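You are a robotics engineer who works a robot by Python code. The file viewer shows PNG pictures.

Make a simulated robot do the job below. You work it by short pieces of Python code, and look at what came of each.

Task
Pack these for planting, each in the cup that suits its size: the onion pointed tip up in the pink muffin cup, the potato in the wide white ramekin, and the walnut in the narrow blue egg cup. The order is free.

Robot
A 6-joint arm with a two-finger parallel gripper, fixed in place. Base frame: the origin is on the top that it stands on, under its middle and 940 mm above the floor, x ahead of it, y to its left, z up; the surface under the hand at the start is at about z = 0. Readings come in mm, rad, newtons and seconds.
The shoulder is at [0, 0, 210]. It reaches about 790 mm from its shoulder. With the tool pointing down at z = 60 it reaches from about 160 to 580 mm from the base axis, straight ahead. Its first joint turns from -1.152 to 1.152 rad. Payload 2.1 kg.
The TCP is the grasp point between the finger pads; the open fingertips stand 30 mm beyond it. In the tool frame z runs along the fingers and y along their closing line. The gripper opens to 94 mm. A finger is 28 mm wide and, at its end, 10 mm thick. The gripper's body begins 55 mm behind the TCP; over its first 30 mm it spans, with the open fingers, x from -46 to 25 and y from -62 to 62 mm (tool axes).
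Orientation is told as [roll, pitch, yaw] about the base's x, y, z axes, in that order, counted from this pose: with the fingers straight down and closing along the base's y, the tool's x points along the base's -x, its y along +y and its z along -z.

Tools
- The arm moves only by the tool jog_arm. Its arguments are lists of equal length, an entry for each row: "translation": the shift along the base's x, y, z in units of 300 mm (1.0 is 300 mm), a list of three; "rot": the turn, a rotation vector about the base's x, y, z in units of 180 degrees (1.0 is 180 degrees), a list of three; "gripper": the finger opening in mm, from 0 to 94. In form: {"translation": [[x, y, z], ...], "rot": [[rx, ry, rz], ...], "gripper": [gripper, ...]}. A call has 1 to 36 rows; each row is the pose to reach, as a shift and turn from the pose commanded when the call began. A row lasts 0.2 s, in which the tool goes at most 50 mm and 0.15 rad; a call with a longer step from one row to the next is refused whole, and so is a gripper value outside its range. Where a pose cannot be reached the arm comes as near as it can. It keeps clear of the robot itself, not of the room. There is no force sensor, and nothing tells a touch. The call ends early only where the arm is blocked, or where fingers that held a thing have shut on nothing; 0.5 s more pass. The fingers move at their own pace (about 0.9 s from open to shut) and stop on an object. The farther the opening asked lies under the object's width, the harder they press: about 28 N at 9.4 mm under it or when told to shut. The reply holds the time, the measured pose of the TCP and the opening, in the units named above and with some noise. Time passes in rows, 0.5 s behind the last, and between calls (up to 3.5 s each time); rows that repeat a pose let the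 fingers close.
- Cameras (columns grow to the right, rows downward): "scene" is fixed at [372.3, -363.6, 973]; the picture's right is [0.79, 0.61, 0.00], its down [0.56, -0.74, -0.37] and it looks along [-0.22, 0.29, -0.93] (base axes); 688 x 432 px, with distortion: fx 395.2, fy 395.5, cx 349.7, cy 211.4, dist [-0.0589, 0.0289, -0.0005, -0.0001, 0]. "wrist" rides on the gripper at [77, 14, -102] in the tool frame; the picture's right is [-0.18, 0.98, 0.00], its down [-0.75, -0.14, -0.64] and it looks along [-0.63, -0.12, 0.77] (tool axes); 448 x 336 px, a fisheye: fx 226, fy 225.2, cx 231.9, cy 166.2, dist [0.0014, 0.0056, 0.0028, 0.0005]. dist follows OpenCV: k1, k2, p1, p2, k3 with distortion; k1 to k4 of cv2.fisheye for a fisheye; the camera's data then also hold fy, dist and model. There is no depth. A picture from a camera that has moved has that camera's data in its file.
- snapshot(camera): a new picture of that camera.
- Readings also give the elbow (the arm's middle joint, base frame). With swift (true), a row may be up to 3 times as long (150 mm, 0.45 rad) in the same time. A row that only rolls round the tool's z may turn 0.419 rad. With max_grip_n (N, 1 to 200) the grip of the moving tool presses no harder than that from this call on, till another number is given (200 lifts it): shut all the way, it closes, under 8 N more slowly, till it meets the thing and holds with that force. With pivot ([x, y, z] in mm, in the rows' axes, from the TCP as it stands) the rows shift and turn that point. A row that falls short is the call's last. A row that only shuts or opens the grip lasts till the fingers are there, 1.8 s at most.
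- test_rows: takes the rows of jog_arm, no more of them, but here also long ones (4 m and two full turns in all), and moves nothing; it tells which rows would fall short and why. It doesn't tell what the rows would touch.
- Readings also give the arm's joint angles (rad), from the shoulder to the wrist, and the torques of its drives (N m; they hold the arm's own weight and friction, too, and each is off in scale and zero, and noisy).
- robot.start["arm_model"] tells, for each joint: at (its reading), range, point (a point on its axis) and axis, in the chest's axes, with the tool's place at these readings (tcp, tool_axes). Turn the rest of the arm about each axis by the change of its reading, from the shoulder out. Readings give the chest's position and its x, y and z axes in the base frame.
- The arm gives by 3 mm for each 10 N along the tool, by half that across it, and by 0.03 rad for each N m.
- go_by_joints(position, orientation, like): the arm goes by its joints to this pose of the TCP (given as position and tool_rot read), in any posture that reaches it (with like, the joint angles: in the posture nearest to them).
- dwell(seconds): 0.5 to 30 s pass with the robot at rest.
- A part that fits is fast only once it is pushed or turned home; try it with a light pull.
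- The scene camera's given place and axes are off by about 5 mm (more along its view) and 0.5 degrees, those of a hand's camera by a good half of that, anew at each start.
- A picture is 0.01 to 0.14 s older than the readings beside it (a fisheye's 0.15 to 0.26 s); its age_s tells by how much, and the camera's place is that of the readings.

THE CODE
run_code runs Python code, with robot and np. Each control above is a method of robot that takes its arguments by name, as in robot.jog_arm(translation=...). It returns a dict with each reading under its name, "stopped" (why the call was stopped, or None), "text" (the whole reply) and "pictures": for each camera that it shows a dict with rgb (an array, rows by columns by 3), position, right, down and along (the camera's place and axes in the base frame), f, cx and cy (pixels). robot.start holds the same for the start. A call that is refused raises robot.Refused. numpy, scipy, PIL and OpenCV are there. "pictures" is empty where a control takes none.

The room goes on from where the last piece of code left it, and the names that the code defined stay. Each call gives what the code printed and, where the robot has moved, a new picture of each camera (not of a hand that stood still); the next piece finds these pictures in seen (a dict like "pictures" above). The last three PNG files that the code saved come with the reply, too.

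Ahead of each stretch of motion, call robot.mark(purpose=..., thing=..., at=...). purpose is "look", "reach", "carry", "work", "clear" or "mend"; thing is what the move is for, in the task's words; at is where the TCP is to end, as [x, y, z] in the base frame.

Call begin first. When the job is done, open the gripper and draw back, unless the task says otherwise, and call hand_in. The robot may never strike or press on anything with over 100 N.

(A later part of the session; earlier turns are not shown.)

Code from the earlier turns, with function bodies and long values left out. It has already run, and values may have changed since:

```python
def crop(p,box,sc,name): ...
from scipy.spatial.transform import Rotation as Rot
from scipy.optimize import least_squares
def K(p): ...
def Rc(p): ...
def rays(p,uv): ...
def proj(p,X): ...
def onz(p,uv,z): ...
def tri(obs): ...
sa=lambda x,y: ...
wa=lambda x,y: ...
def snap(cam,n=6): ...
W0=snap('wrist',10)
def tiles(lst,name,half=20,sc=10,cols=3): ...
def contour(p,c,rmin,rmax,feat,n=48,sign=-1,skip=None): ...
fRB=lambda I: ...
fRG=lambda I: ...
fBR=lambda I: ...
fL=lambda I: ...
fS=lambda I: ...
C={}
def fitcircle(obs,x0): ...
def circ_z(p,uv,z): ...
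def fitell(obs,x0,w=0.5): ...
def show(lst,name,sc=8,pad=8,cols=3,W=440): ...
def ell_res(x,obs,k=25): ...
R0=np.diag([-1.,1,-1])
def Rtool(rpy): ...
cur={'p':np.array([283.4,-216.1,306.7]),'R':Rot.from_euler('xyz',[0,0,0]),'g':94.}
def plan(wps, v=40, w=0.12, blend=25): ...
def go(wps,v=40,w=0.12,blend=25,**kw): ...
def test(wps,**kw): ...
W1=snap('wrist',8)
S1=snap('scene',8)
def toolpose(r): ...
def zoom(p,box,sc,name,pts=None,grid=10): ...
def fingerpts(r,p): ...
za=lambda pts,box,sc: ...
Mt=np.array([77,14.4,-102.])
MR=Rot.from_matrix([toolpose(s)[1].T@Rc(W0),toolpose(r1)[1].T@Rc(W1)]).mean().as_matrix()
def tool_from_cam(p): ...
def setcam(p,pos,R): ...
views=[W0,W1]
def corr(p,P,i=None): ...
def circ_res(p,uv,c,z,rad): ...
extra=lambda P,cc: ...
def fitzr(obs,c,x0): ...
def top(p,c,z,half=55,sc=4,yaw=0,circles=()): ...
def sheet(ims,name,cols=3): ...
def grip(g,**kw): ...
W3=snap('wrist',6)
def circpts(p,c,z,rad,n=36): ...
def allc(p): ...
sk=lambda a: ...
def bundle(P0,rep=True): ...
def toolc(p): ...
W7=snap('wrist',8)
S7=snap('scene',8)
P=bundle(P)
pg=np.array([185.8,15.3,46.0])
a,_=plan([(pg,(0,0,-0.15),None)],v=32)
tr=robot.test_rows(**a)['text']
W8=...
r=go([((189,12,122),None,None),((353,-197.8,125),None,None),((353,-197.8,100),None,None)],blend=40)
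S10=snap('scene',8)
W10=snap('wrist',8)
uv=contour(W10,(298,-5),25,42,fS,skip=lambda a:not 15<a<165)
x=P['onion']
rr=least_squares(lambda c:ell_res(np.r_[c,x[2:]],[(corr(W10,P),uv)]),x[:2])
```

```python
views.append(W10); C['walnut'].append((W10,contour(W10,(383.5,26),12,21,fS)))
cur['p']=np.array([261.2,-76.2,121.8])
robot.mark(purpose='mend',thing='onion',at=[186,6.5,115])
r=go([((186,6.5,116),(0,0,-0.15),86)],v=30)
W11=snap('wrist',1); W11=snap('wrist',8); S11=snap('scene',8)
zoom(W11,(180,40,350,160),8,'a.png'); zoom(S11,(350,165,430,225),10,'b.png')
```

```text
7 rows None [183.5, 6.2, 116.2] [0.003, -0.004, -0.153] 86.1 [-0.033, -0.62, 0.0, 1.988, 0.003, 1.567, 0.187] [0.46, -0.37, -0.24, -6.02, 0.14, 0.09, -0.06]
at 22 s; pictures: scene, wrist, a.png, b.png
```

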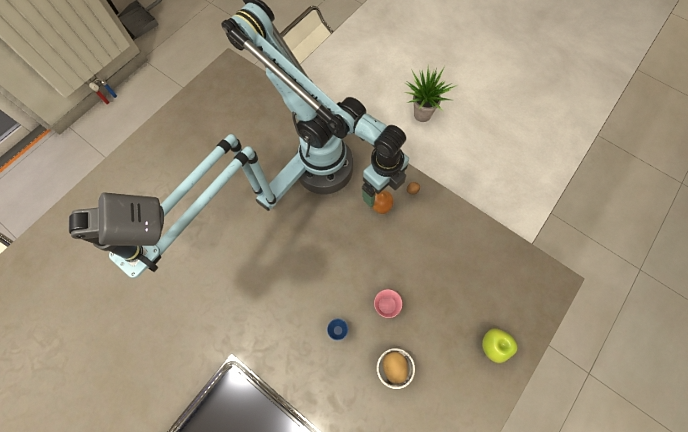

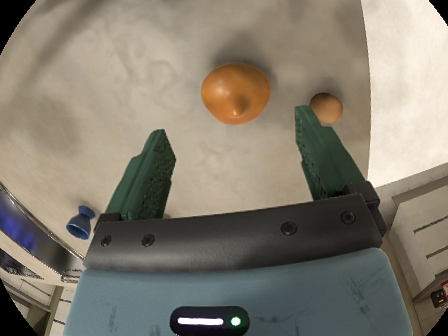

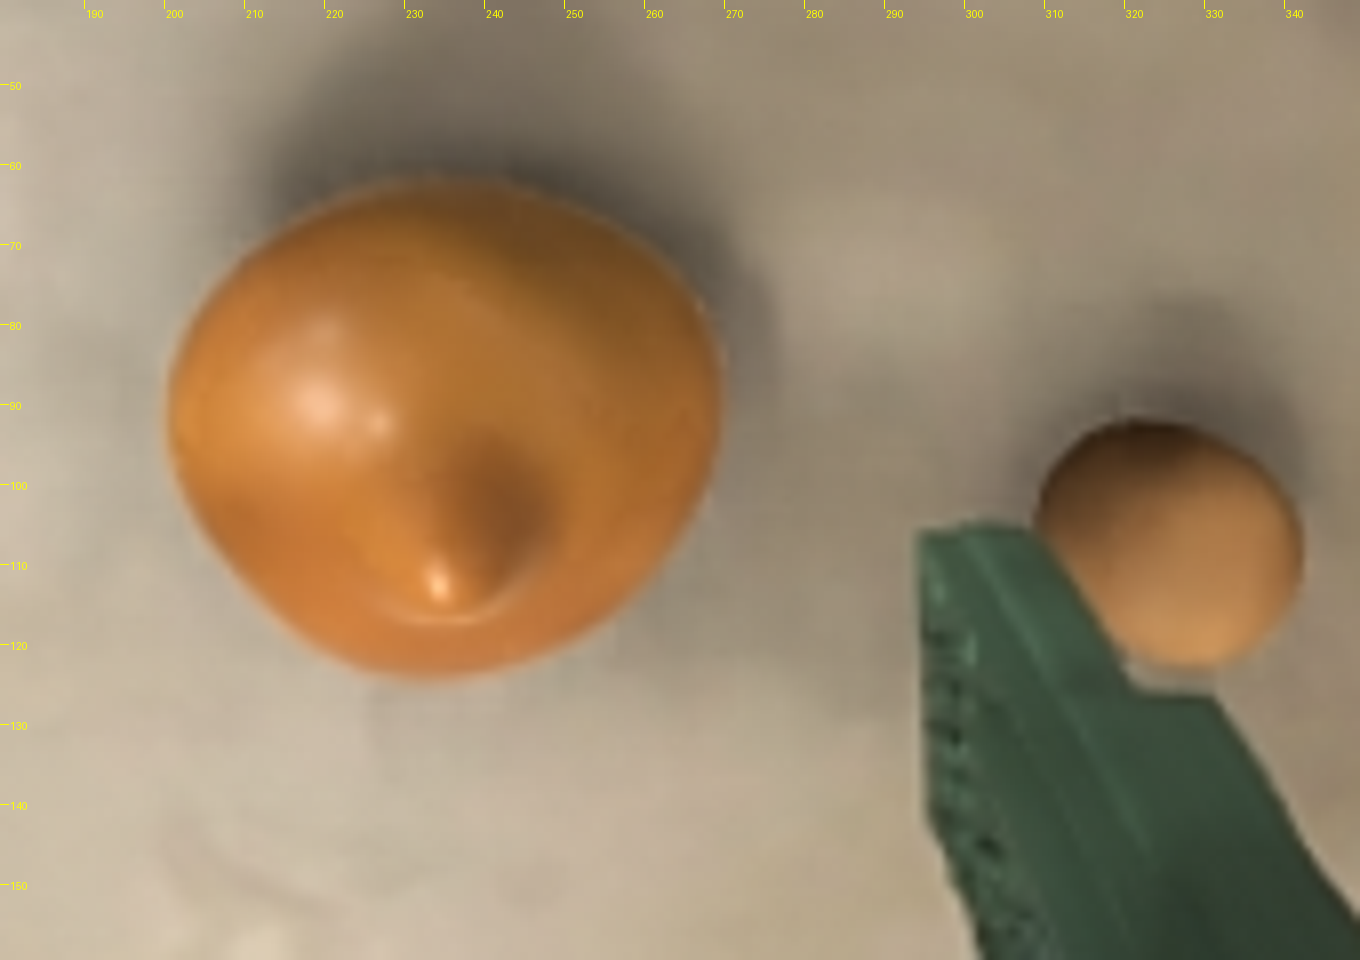

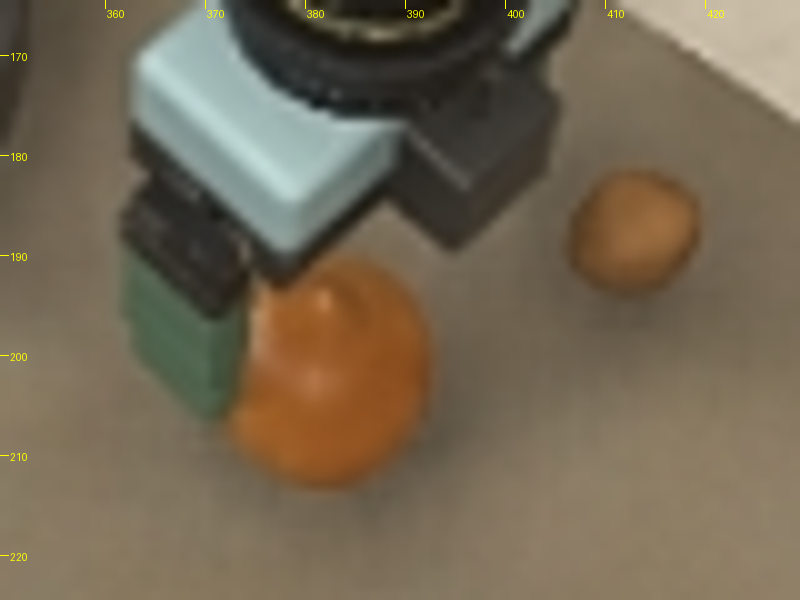

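```python
views+= [W8,W11]
C['walnut'].append((W11,contour(W11,(326,107.5),12,20,fS,skip=lambda a:100<a<195)))
uv8=za([(290,470),(300,410),(335,345),(385,292),(450,235),(520,205),(590,196),(660,202),(730,222),(800,255),(850,300),(880,360),(887,420),(875,490),(850,550),(810,612),(760,657),(700,690),(480,714),(420,680),(360,628),(315,565),(295,520)],(130,60),6)
C['onion'].append((W8,uv8))
print('tip W7,W8',tri([(corr(W7,P),(231,112.3)),(corr(W8,P),(227,182))]),'S1,W8',tri([(corr(S1,P),(384.0,192.3)),(corr(W8,P),(227,182))]))
print('new tip',tri([(corr(S11,P),(382.2,194.2)),(corr(W11,P),(235.5,113.3))]))
new=[(W11,contour(W11,(234.5,93),26,40,fS)),(W10,uv),(S11,contour(S11,(381.5,201.5),8,15,fRB,skip=lambda a:135<a<270))]
def planes(p,uv,c):
    q=corr(p,P); d=rays(q,uv); out=[]
    st=np.median(np.linalg.norm(np.diff(uv,axis=0),axis=1))
    for i in range(1,len(d)-1):
        if np.linalg.norm(uv[i+1]-uv[i-1])>3.2*st: continue
        n=np.cross(d[i],d[i+1]-d[i-1]); n/=np.linalg.norm(n); h=n@(q['position']-c)
        if h<0: n,h=-n,-h
        out.append(np.r_[n,h])
    return np.array(out)
c0=np.array([185.9,15.6,22]); rr=least_squares(lambda c:ell_res(np.r_[c,P['onion'][2:]],[(corr(p,P),u) for p,u in new]),c0[:2]); c1=np.r_[rr.x,22]; print('new centre',c1)
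for nm,lst,c in [('old',C['onion'],c0),('new',new,c1)]:
  for p,u in lst:
    L=planes(p,u,c); az=np.arctan2(L[:,1],L[:,0]); s_=nm+' '+p['model'][:3]
    for a0 in (-0.15+np.pi/2,-0.15-np.pi/2,-0.15,-0.15+np.pi):
        m=np.abs((az-a0+np.pi)%(2*np.pi)-np.pi)<0.22
        s_+=' | el %5.1f h %5.1f'%(np.degrees(np.arcsin(L[m,2].mean())),L[m,3].mean()) if m.any() else ' |'+' '*17
    print(s_)
print(tool_from_cam(W11)[0])
sheet([top(p,c1[:2],22,yaw=-.15,circles=(30,)) for p in (S11,W10,W11)],'a.png')
```

```text
tip W7,W8 (array([184.6,  15.6,  63.4]), [array([-0.5,  0. ]), array([ 0.7, -0. ])]) S1,W8 (array([185.2,  15.4,  63.1]), [array([-0.2,  0.1]), array([0.8, 0.3])])
new tip (array([184.3,  11.9,  57.6]), [array([ 0.4, -0.1]), array([-1.2, -0.5])])
new centre [184.47  10.63  22.  ]
old rad | el  20.9 h  30.1 | el -18.5 h  29.7 | el -12.3 h  32.1 | el  14.4 h  33.1
old fis |                  |                  | el  -3.4 h  31.9 |                 
old fis | el   1.1 h  32.7 | el  15.0 h  30.1 | el  28.5 h  27.9 | el -12.5 h  29.0
old fis | el   6.0 h  32.0 | el  27.0 h  31.0 |                  | el -20.3 h  30.9
new fis | el   3.8 h  35.1 | el  11.8 h  27.7 | el  28.8 h  25.9 | el -13.2 h  30.6
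new fis |                  |                  | el   5.9 h  33.1 |                 
new rad | el  21.3 h  28.2 | el -19.9 h  31.8 | el -12.6 h  32.4 |                 
[184.63   8.53 116.06]
at 22 s; pictures: a.png
```

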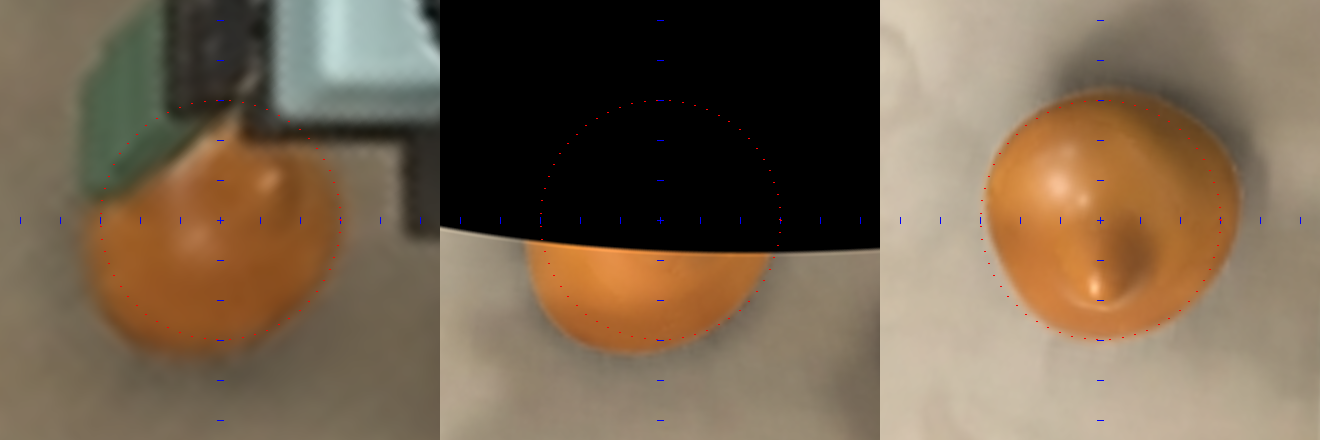

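```python
W12=snap('wrist',8); S12=snap('scene',8)
u12=contour(W12,(234.5,93),26,40,fS); print(u12.mean(0),new[0][1].mean(0))
us=contour(S12,(381.5,201.5),8,15,fRB,skip=lambda a:135<a<270); print(us.mean(0),new[2][1].mean(0))
for p in (W7,W8,W10,W11,W12):
    t,R=tool_from_cam(p); print(t,Rot.from_matrix(R@R0.T).as_euler('xyz')*1000)
for p,u in C['walnut']:
    rr=least_squares(lambda c:ell_res(np.r_[c,P['walnut'][2:]],[(corr(p,P),u)]),P['walnut'][:2]); print('walnut',rr.x)
for p,u in C['onion']+new+[(W12,u12),(S12,us)]:
    rr=least_squares(lambda c:ell_res(np.r_[c,P['onion'][2:]],[(corr(p,P),u)]),c0[:2]); print('onion',rr.x)
zoom(W12,(180,40,350,160),8,'a.png'); tiles([(S1,(383,199)),(S7,(383,199)),(S12,(383,199))],'b.png',22,10)
```

```text
[234.84  92.89] [234.87  92.89]
[386.12 203.29] [386.12 203.31]
[187.16  14.35 118.94] [   2.23   -6.08 -203.26]
[185.76  16.62  44.81] [   1.03   -4.18 -152.42]
[260.57 -76.72 120.84] [  -3.91   -2.33 -153.28]
[184.63   8.53 116.06] [   3.43   -3.98 -154.23]
[184.63   8.53 116.06] [   3.43   -3.98 -154.23]
walnut [229.62  93.73]
walnut [228.81  93.34]
walnut [229.16  92.8 ]
walnut [229.3   90.72]
walnut [226.77  96.83]
onion [185.78  15.42]
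onion [186.24  13.11]
onion [185.76  16.27]
onion [184.72  14.81]
onion [182.8   13.87]
onion [185.5    6.27]
onion [185.75   8.27]
onion [182.78  13.82]
onion [185.7    8.32]
at 22 s; pictures: a.png, b.png
```

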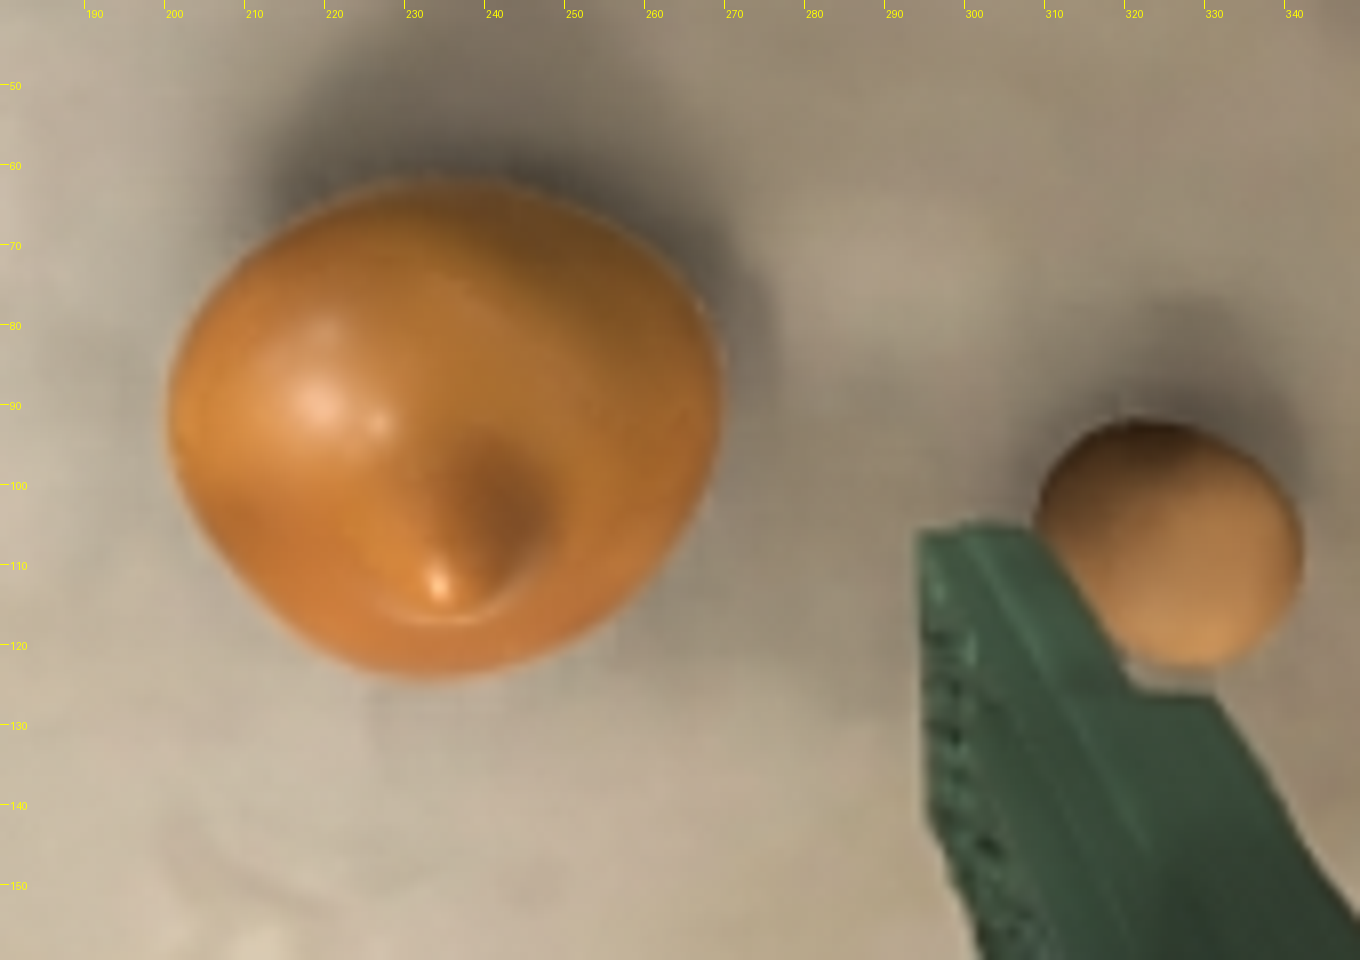

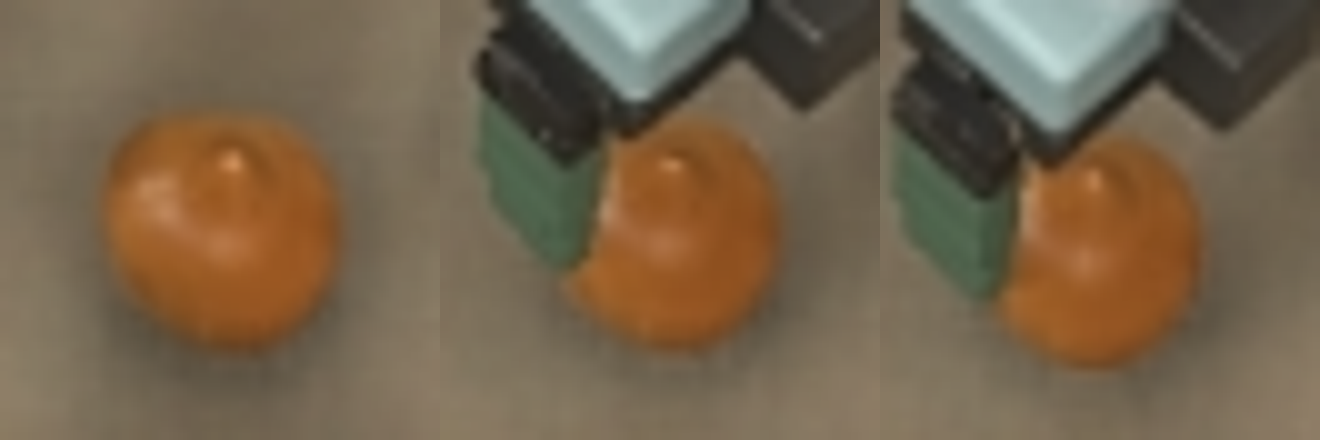

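```python
pg=cur['p']+[-1,3,0]; pg[2]=39
wps=[((pg[0],pg[1],62),(0,0,0.3),84),(pg,None,None)]
a,_=plan(wps,v=32,w=0.13); tr=robot.test_rows(**a)['text']; print(tr)
if 'every row' in tr:
    robot.mark(purpose='mend',thing='onion',at=pg.tolist())
    r=go(wps,v=32,w=0.13)
    W13=snap('wrist',6)
    if r['stopped'] is None and np.linalg.norm(np.array(r['position'])-pg)<4:
        r=grip(0,max_grip_n=200)
    snap('wrist',3); W14=snap('wrist',6)
    zoom(W13,(130,60,370,220),6,'a.png'); zoom(W14,(130,60,370,220),6,'b.png')
```

```text
every row is in reach
7 rows None [183.9, 12.0, 39.7] [0.005, -0.005, 0.3] 83.0 [-0.052, -0.119, 0.0, 2.672, 0.005, 1.567, -0.25] [-0.45, -2.8, -0.17, -3.92, 0.06, 0.07, 0.03]
grip None [183.9, 11.7, 39.9] [0.003, -0.003, 0.302] 64.6 [-0.01, -2.41, -0.21, -3.62, 0.07, -0.01, 0.0]
at 25 s; pictures: scene, wrist, a.png, b.png
```

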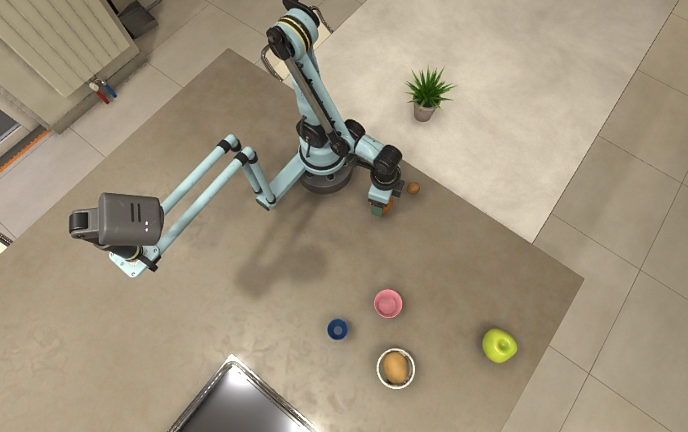

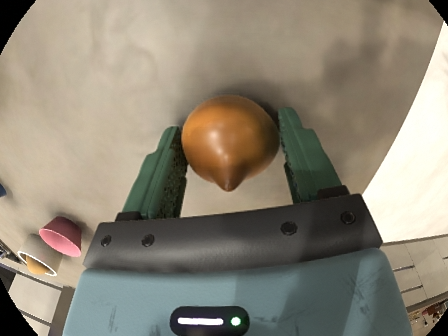

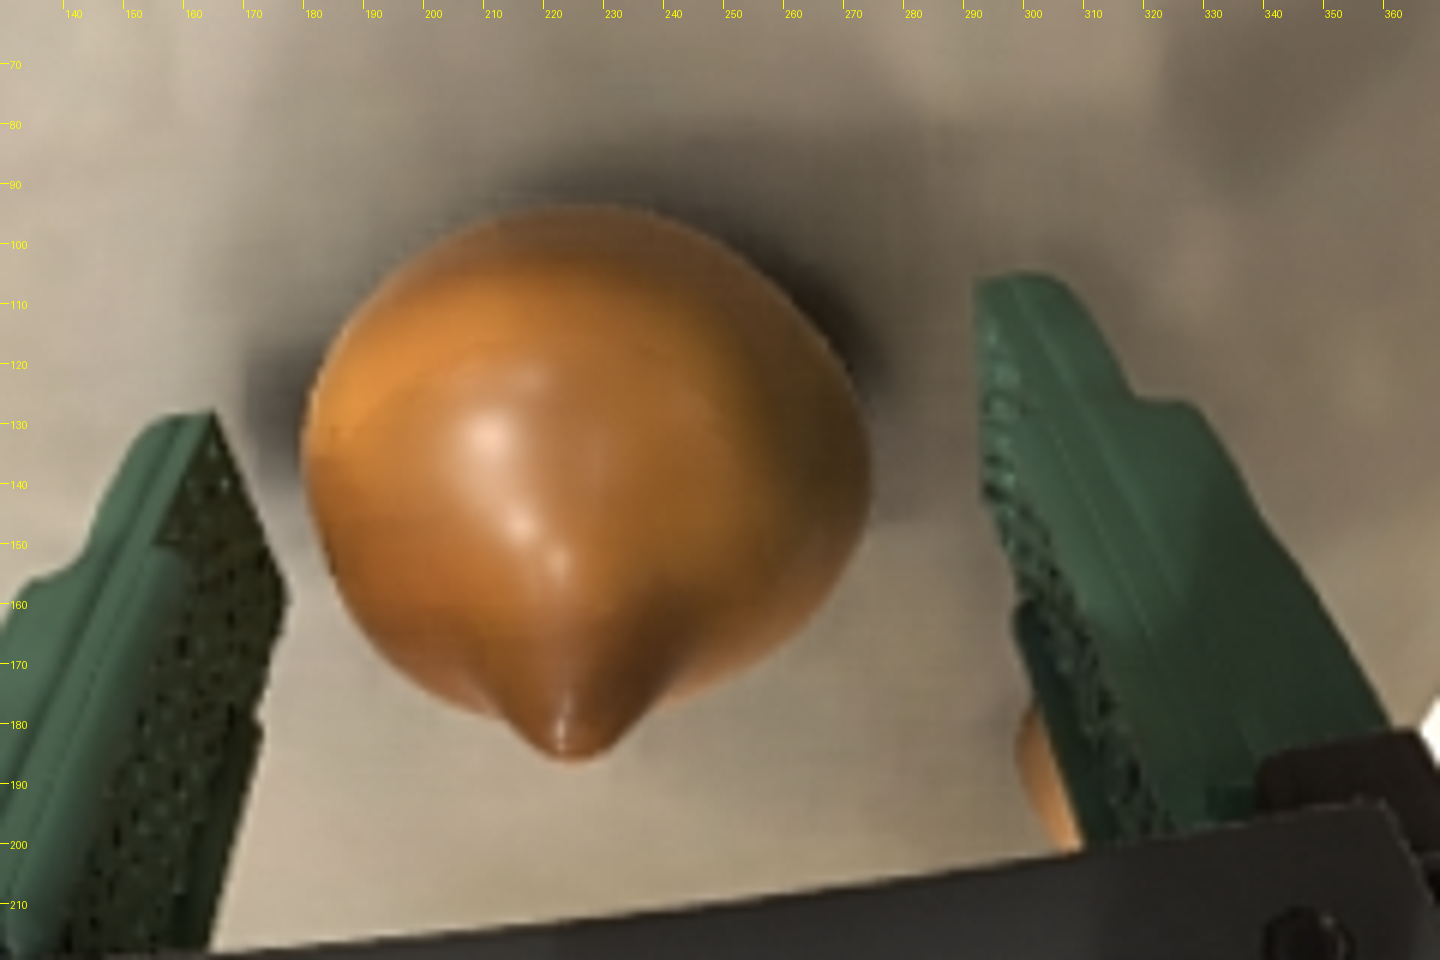

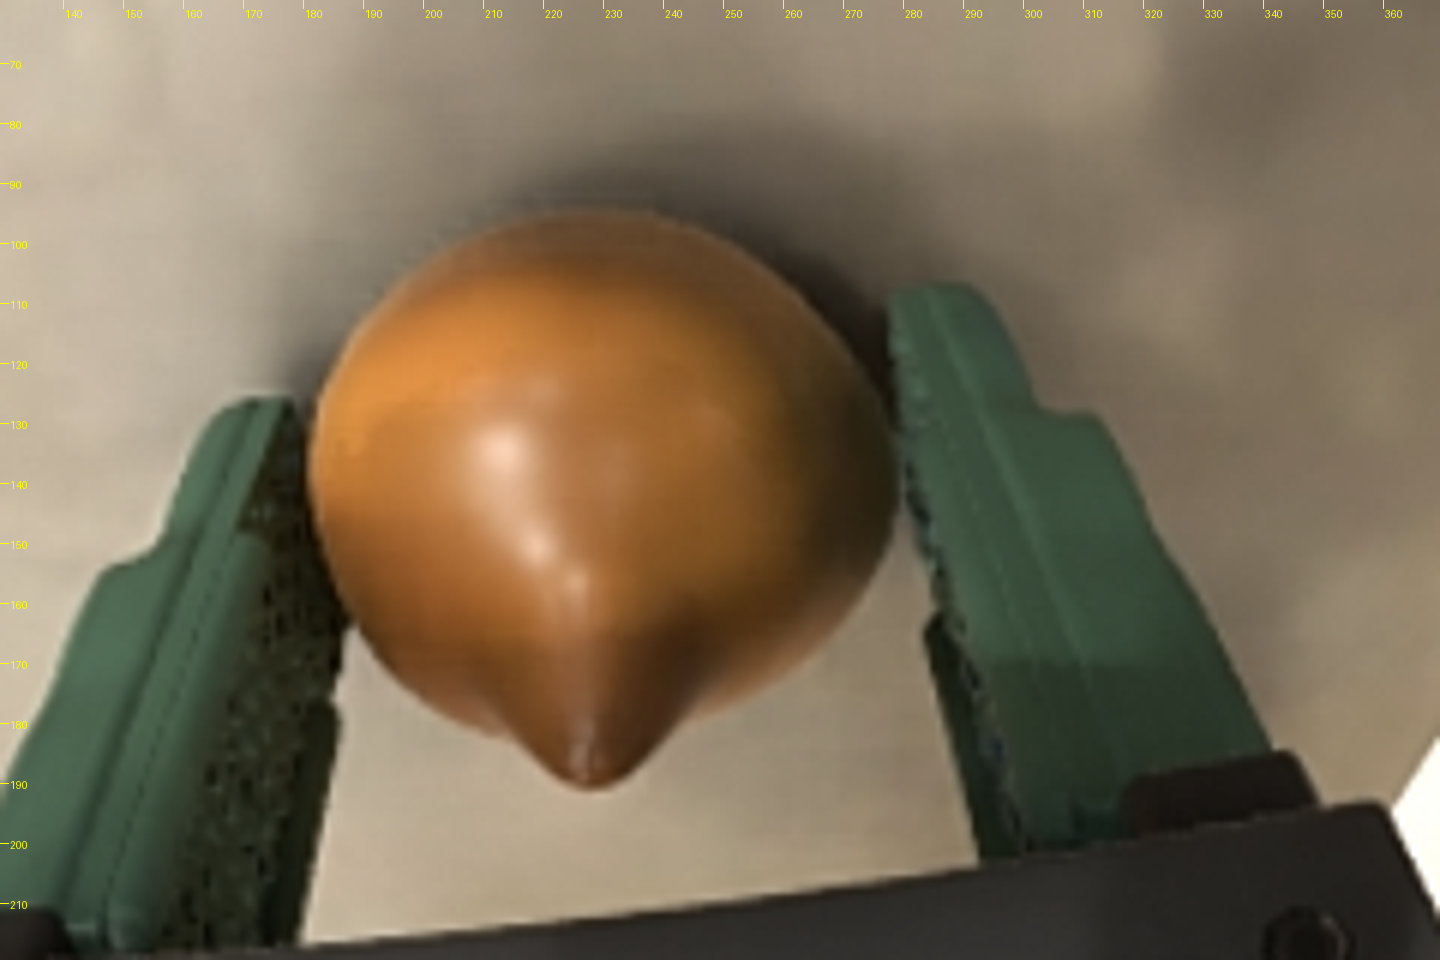

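```python
robot.mark(purpose='carry',thing='onion',at=[353,-197.8,62])
r=go([(cur['p']+[0,0,25],None,None)],v=18)
snap('wrist',3); W15=snap('wrist',6)
zoom(W15,(130,60,370,220),6,'a.png')
```

```text
4 rows None [184.9, 10.5, 64.2] [0.003, -0.003, 0.302] 64.6 [-0.049, -0.349, 0.0, 2.402, 0.005, 1.567, -0.251] [-0.28, -1.3, -0.13, -4.65, 0.02, 0.04, 0.0]
at 26 s; pictures: scene, wrist, a.png
```

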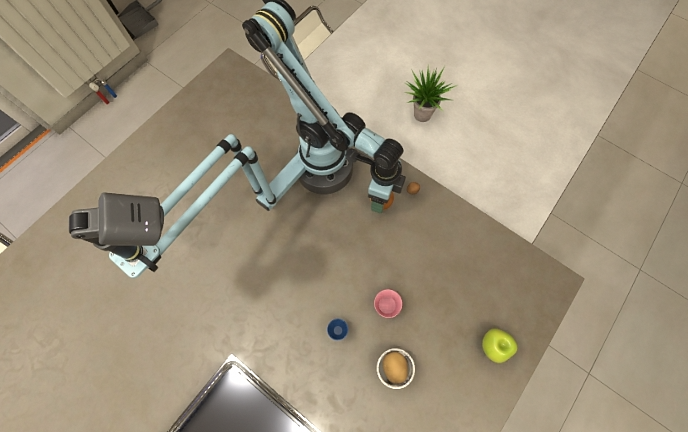

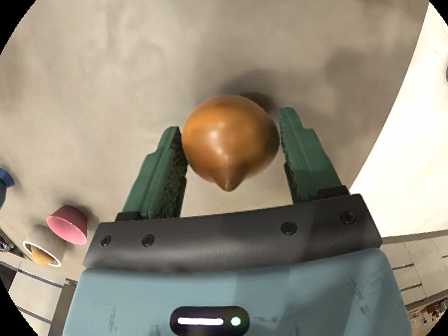

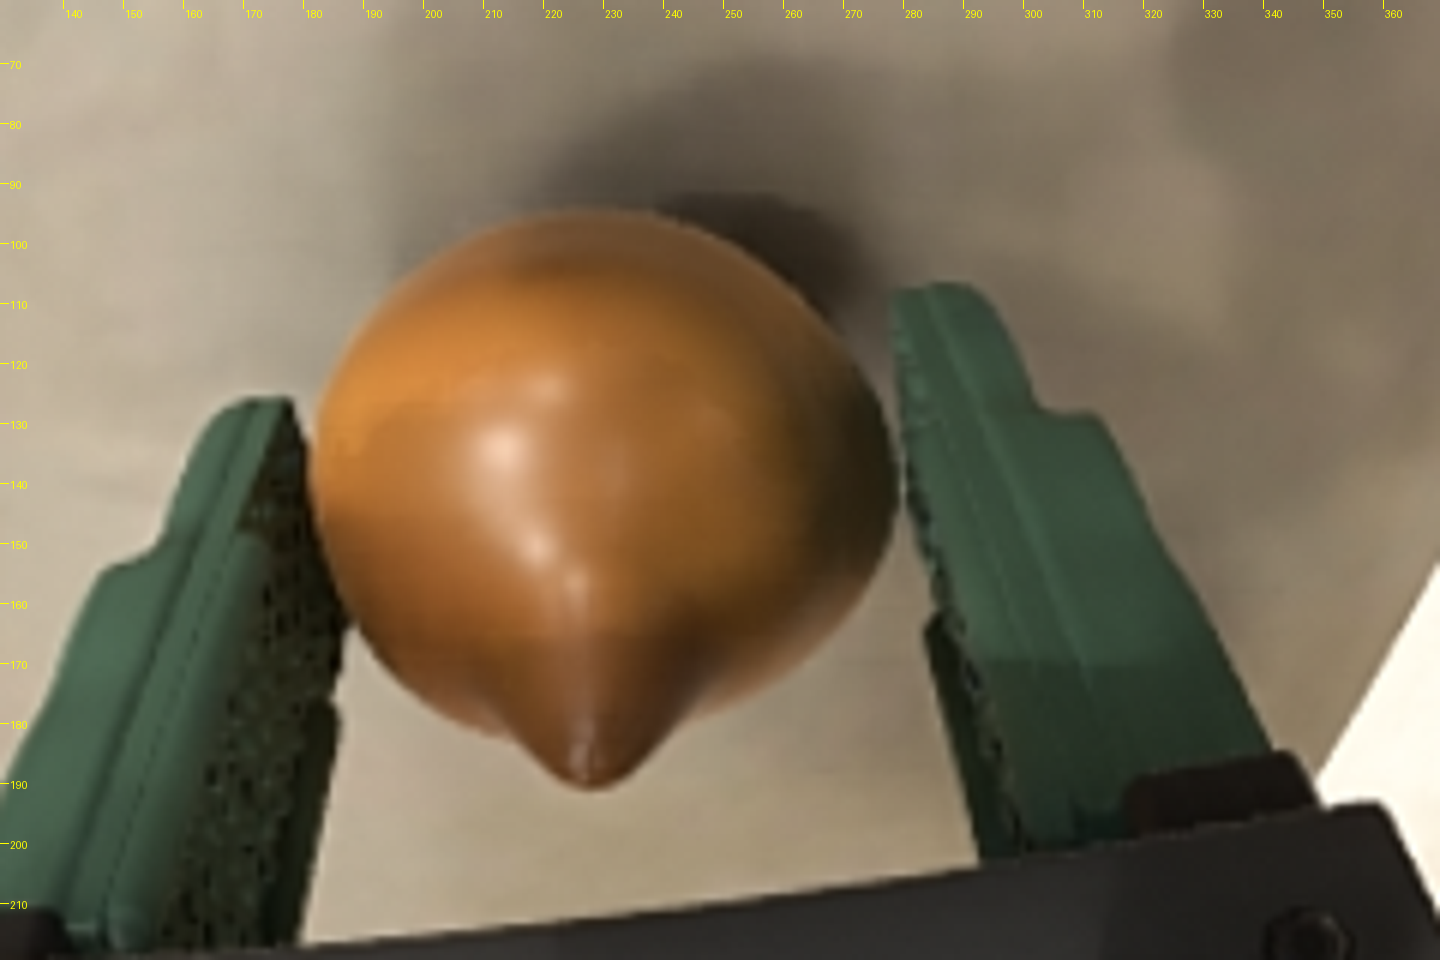

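```python
r=go([((200,-10,100),None,None),((353.3,-198.6,104),(0,0,-0.2),None),((353.3,-198.6,88),None,None)],v=32,blend=35)
snap('wrist',3); W16=snap('wrist',8)
print(tool_from_cam(W16)[0])
zoom(W16,(130,40,330,210),6,'a.png',circpts(W16,P['pink'][:2],P['pink'][2],P['pink'][3]))
zoom(W16,(0,0,448,230),3,'b.png',allc(W16),grid=50)
```

```text
12 rows None [352.2, -197.7, 87.8] [0.001, -0.006, -0.199] 64.6 [0.513, 0.435, 0.0, 2.231, 0.002, 1.567, -0.314] [0.09, -9.01, -0.19, -5.44, 0.03, -0.03, -0.09]
[ 352.39 -196.93   86.92]
at 29 s; pictures: scene, wrist, a.png, b.png
```

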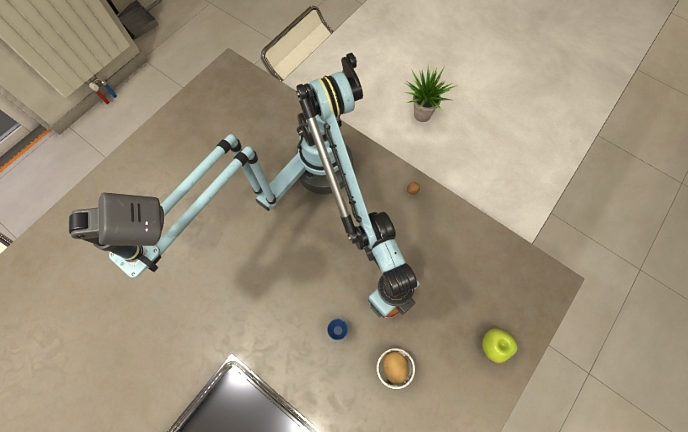

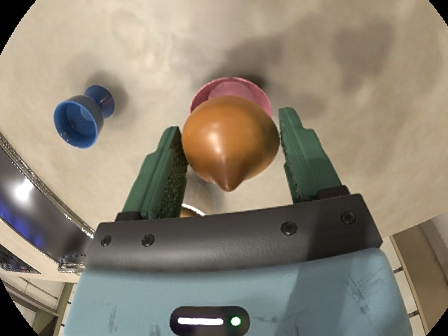

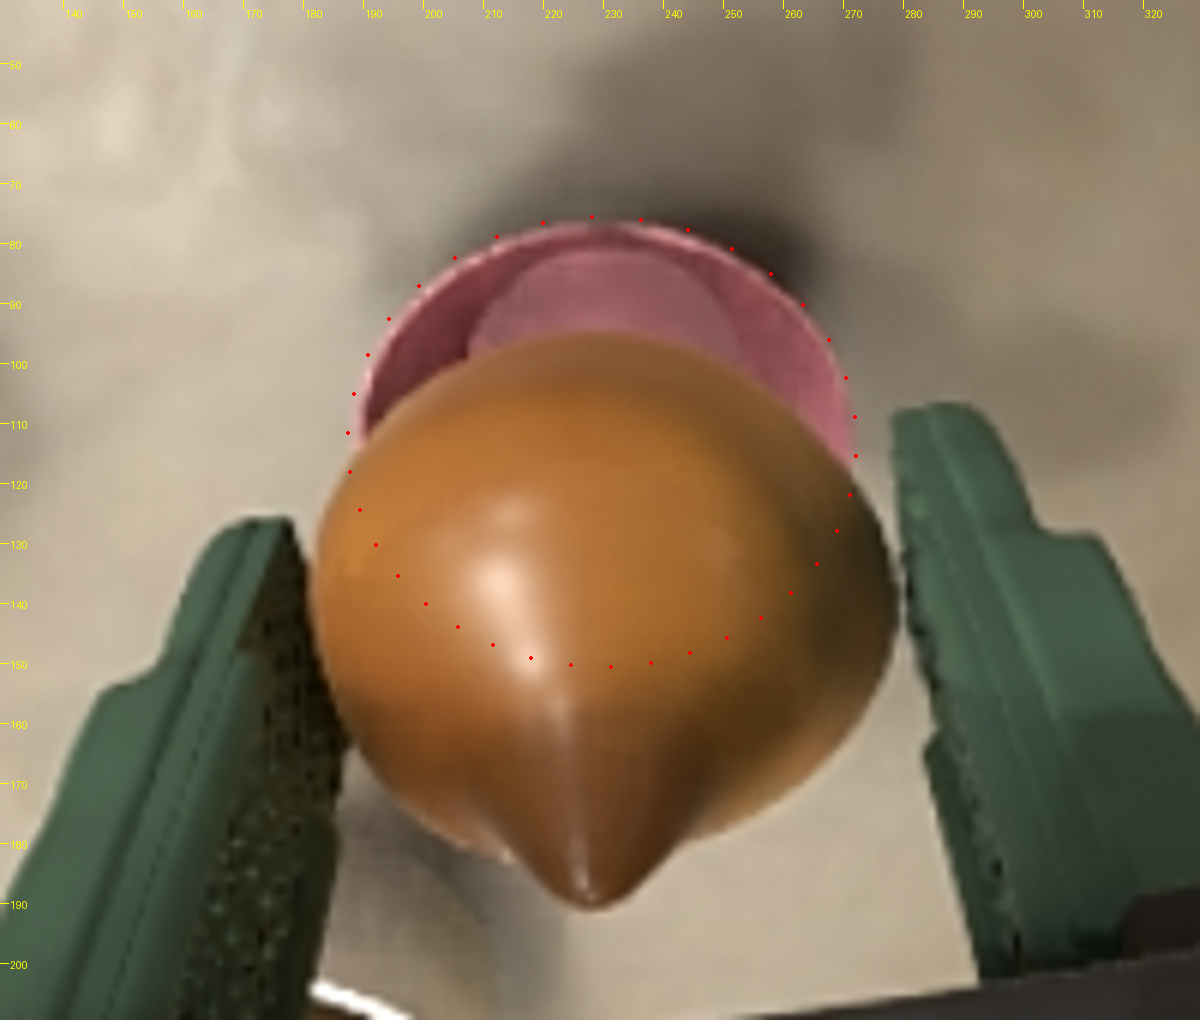

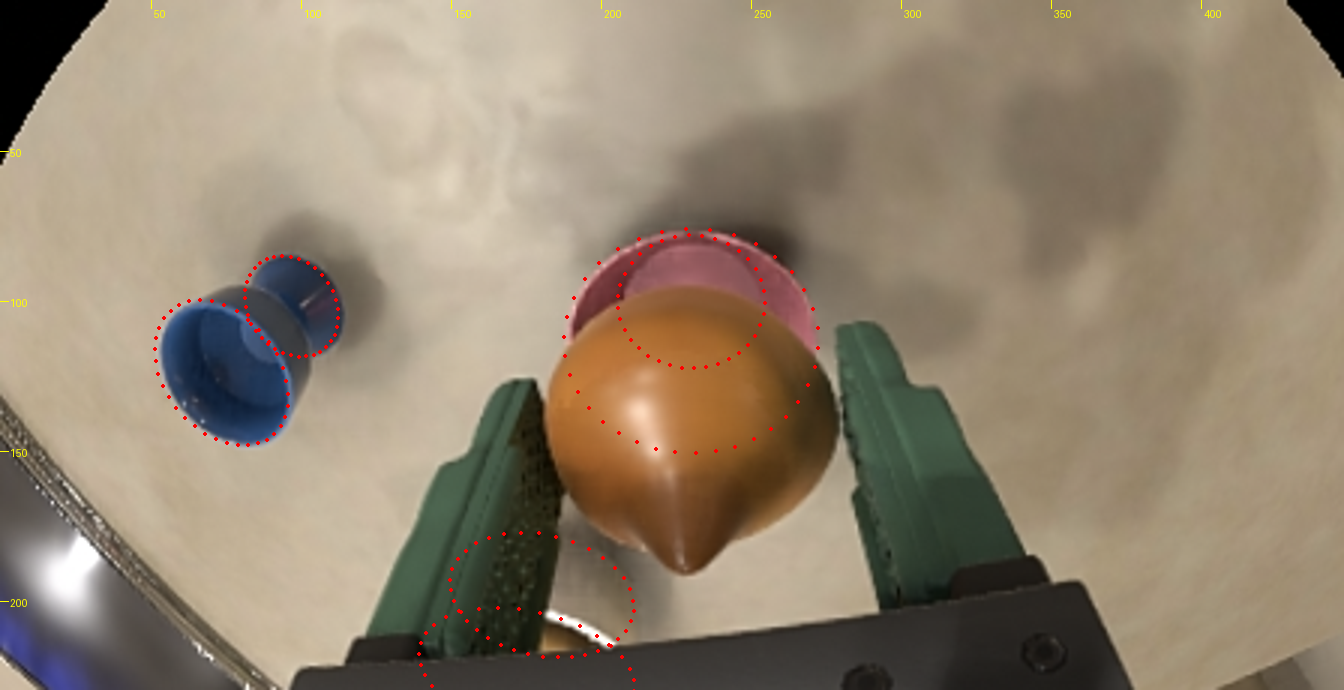

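```python
up=za([(358,420),(366,375),(388,328),(425,287),(475,252),(535,229),(600,221),(665,226),(725,248),(780,285),(820,330),(843,380),(852,430)],(130,40),6)
uf=za([(468,350),(480,310),(510,277),(555,255),(605,248),(655,257),(700,283),(730,320),(740,355)],(130,40),6)
t,R=tool_from_cam(W16); q=corr(W16,P)
for z in (27,29,31):
    a=circ_z(q,up,z); print('rim',z,a,R.T@(np.r_[a[:2],z]-t))
for z in (0,2):
    a=circ_z(q,uf,z); print('floor',z,a,R.T@(np.r_[a[:2],z]-t))
pcam=setcam(W0,Mt+P['wp'],Rot.from_rotvec(P['wr']/1000).as_matrix()@MR)
uo=contour(W15,(230,139),38,55,fS,skip=lambda a:62<a<122)
uo13=contour(W13,(227,138),38,55,fS,skip=lambda a:62<a<122)
for nm,u,zs in (('W8',uv8,(23.5,)),('W13',uo13,(17.5,)),('held',uo,(14,16,17.5))):
  for z in zs:
    rr=least_squares(lambda x:ell_res(np.r_[x[:2],z,x[2],x[2],x[3],0],[(pcam,u)]),[0,0,31,23],loss='soft_l1'); print(nm,z,rr.x,rr.fun.std())
print('tip',onz(pcam,(227,182),45.5-63),onz(pcam,(224.5,184),39.5-63),onz(pcam,(228,188.5),39.5-63),onz(pcam,(228,188.5),39.5-65))
```

```text
rim 27 [ 354.19 -198.04   33.11] [-1.65 -0.77 59.93]
rim 29 [ 353.24 -197.65   32.7 ] [-0.66 -0.57 57.93]
rim 31 [ 352.3  -197.26   32.29] [ 0.33 -0.37 55.92]
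floor 0 [ 354.22 -198.37   20.82] [-1.59 -1.1  86.93]
floor 2 [ 353.41 -198.03   20.6 ] [-0.74 -0.92 84.93]
W8 23.5 [-0.12 -2.19 32.43 17.29] 0.9413064113174727
W13 17.5 [ 3.06 -1.93 29.37 18.58] 0.5365658546461541
held 14 [ 3.28 -0.47 30.01 17.91] 0.9215961912332293
held 16 [ 1.98 -0.74 30.53 18.22] 0.921596199059729
held 17.5 [ 1.01 -0.94 30.92 18.45] 0.9215962771115396
tip [[ -0.11  -1.74 -17.5 ]] [[  4.4   -1.98 -23.5 ]] [[  1.06  -0.92 -23.5 ]] [[  3.04  -0.51 -25.5 ]]
at 29 s; pictures: none, as the robot has not moved
```

```python
tg=cur['p']+[3.0,-1.0,-26.3]
robot.mark(purpose='carry',thing='onion',at=tg.round(1).tolist())
r=go([(tg+[0,0,12],None,None),(tg,None,None)],v=18)
snap('wrist',3); W17=snap('wrist',6)
zoom(W17,(130,40,330,210),6,'a.png',circpts(W17,P['pink'][:2],P['pink'][2],P['pink'][3]))
```

```text
4 rows None [353.0, -198.2, 68.9] [-0.003, -0.007, -0.197] 64.7 [0.511, 0.49, 0.0, 2.295, 0.0, 1.564, -0.314] [1.78, -6.29, -0.27, -1.63, -0.33, -0.45, -0.03]
at 30 s; pictures: scene, wrist, a.png
```

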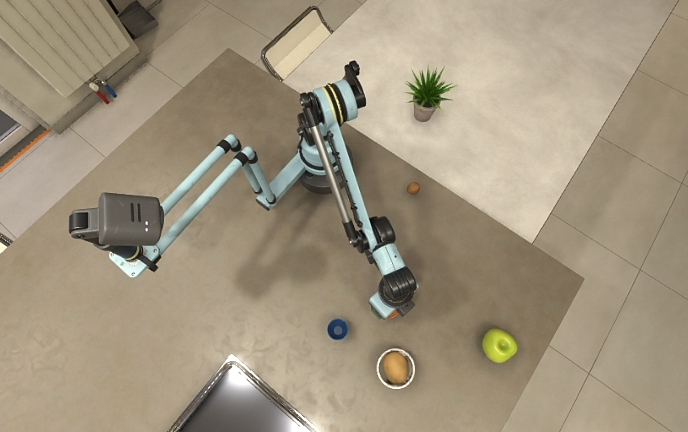

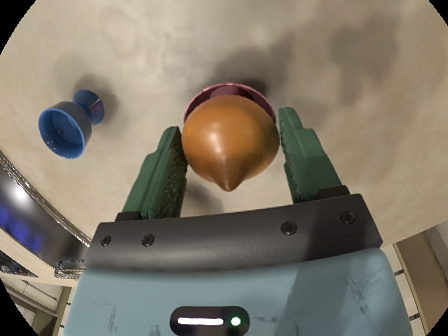

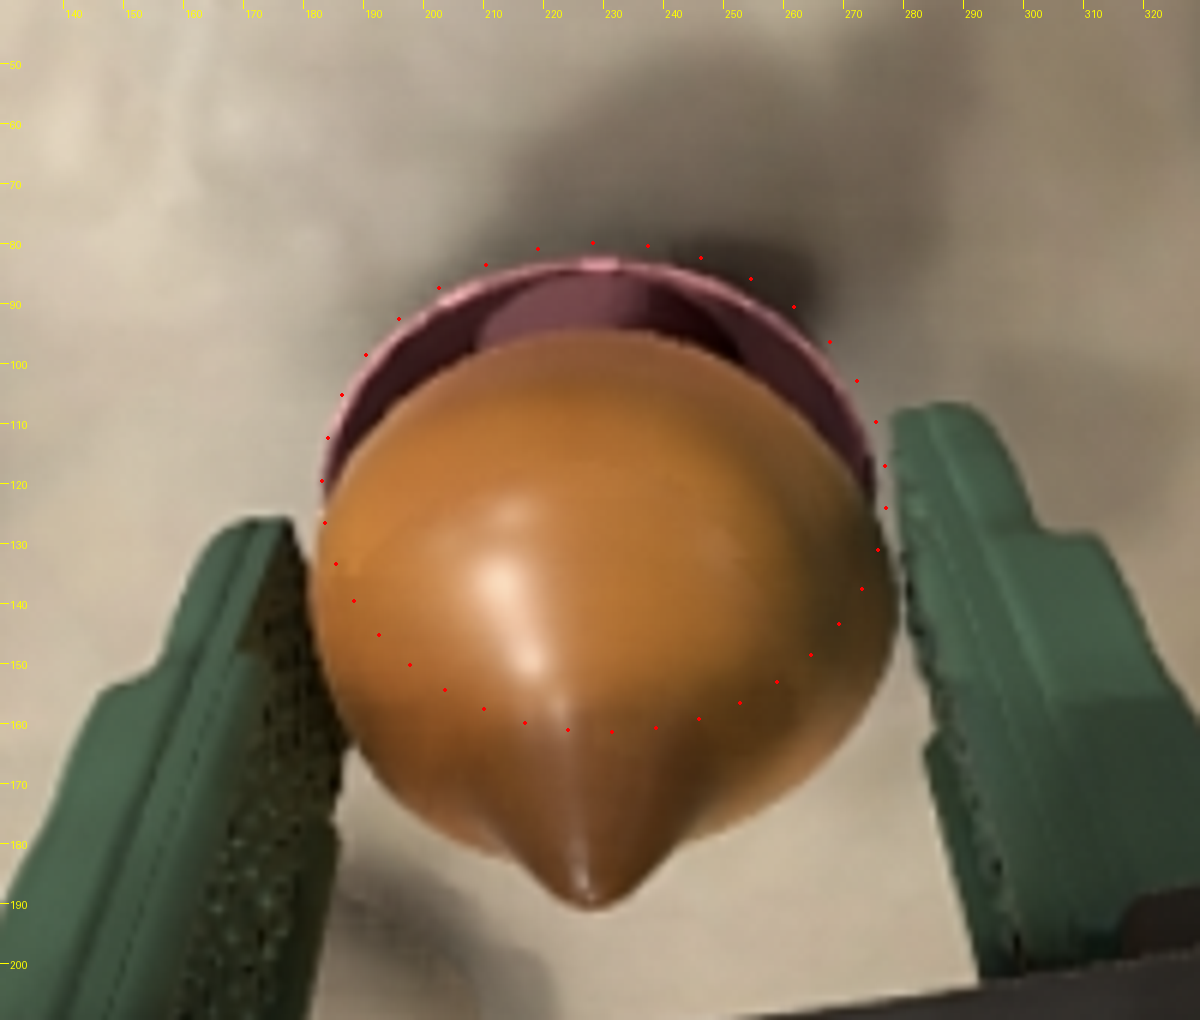

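```python
print(r['text']); print(tool_from_cam(W17)[0])
W17=snap('wrist',16); S17=snap('scene',12)
def enh(p,g=0.6):
    q=dict(p); q['rgb']=(255*(p['rgb']/255.)**g).astype(np.uint8); return q
zoom(enh(W17),(165,65,295,175),10,'a.png')
zoom(S17,(360,275,420,335),14,'b.png')
tiles([(W13,(60,235)),(W14,(60,235)),(W1,(358,137)),(W3,(380,147)),(W15,(67,225)),(W10,(165,188))],'c.png',37,6)
```

```text
t: 29.7
position: [353.0, -198.2, 68.9]
tool_rot: [-0.003, -0.007, -0.197]
gripper_width: 64.7
joint angles: [0.511, 0.49, 0.0, 2.295, 0.0, 1.564, -0.314]
joint torques: [1.78, -6.29, -0.27, -1.63, -0.33, -0.45, -0.03]
elbow: [102.0, -56.7, 428.0]
joints allow a turn about the tool's z of: [3.316, -2.618]
chest position: [0.4, -0.1, 210.3]
chest axes: [[1.0, 0.0, 0.0002], [0.0, 1.0, -0.0001], [-0.0002, 0.0001, 1.0]]
[ 354.88 -198.09   67.99]
at 30 s; pictures: a.png, b.png, c.png
```

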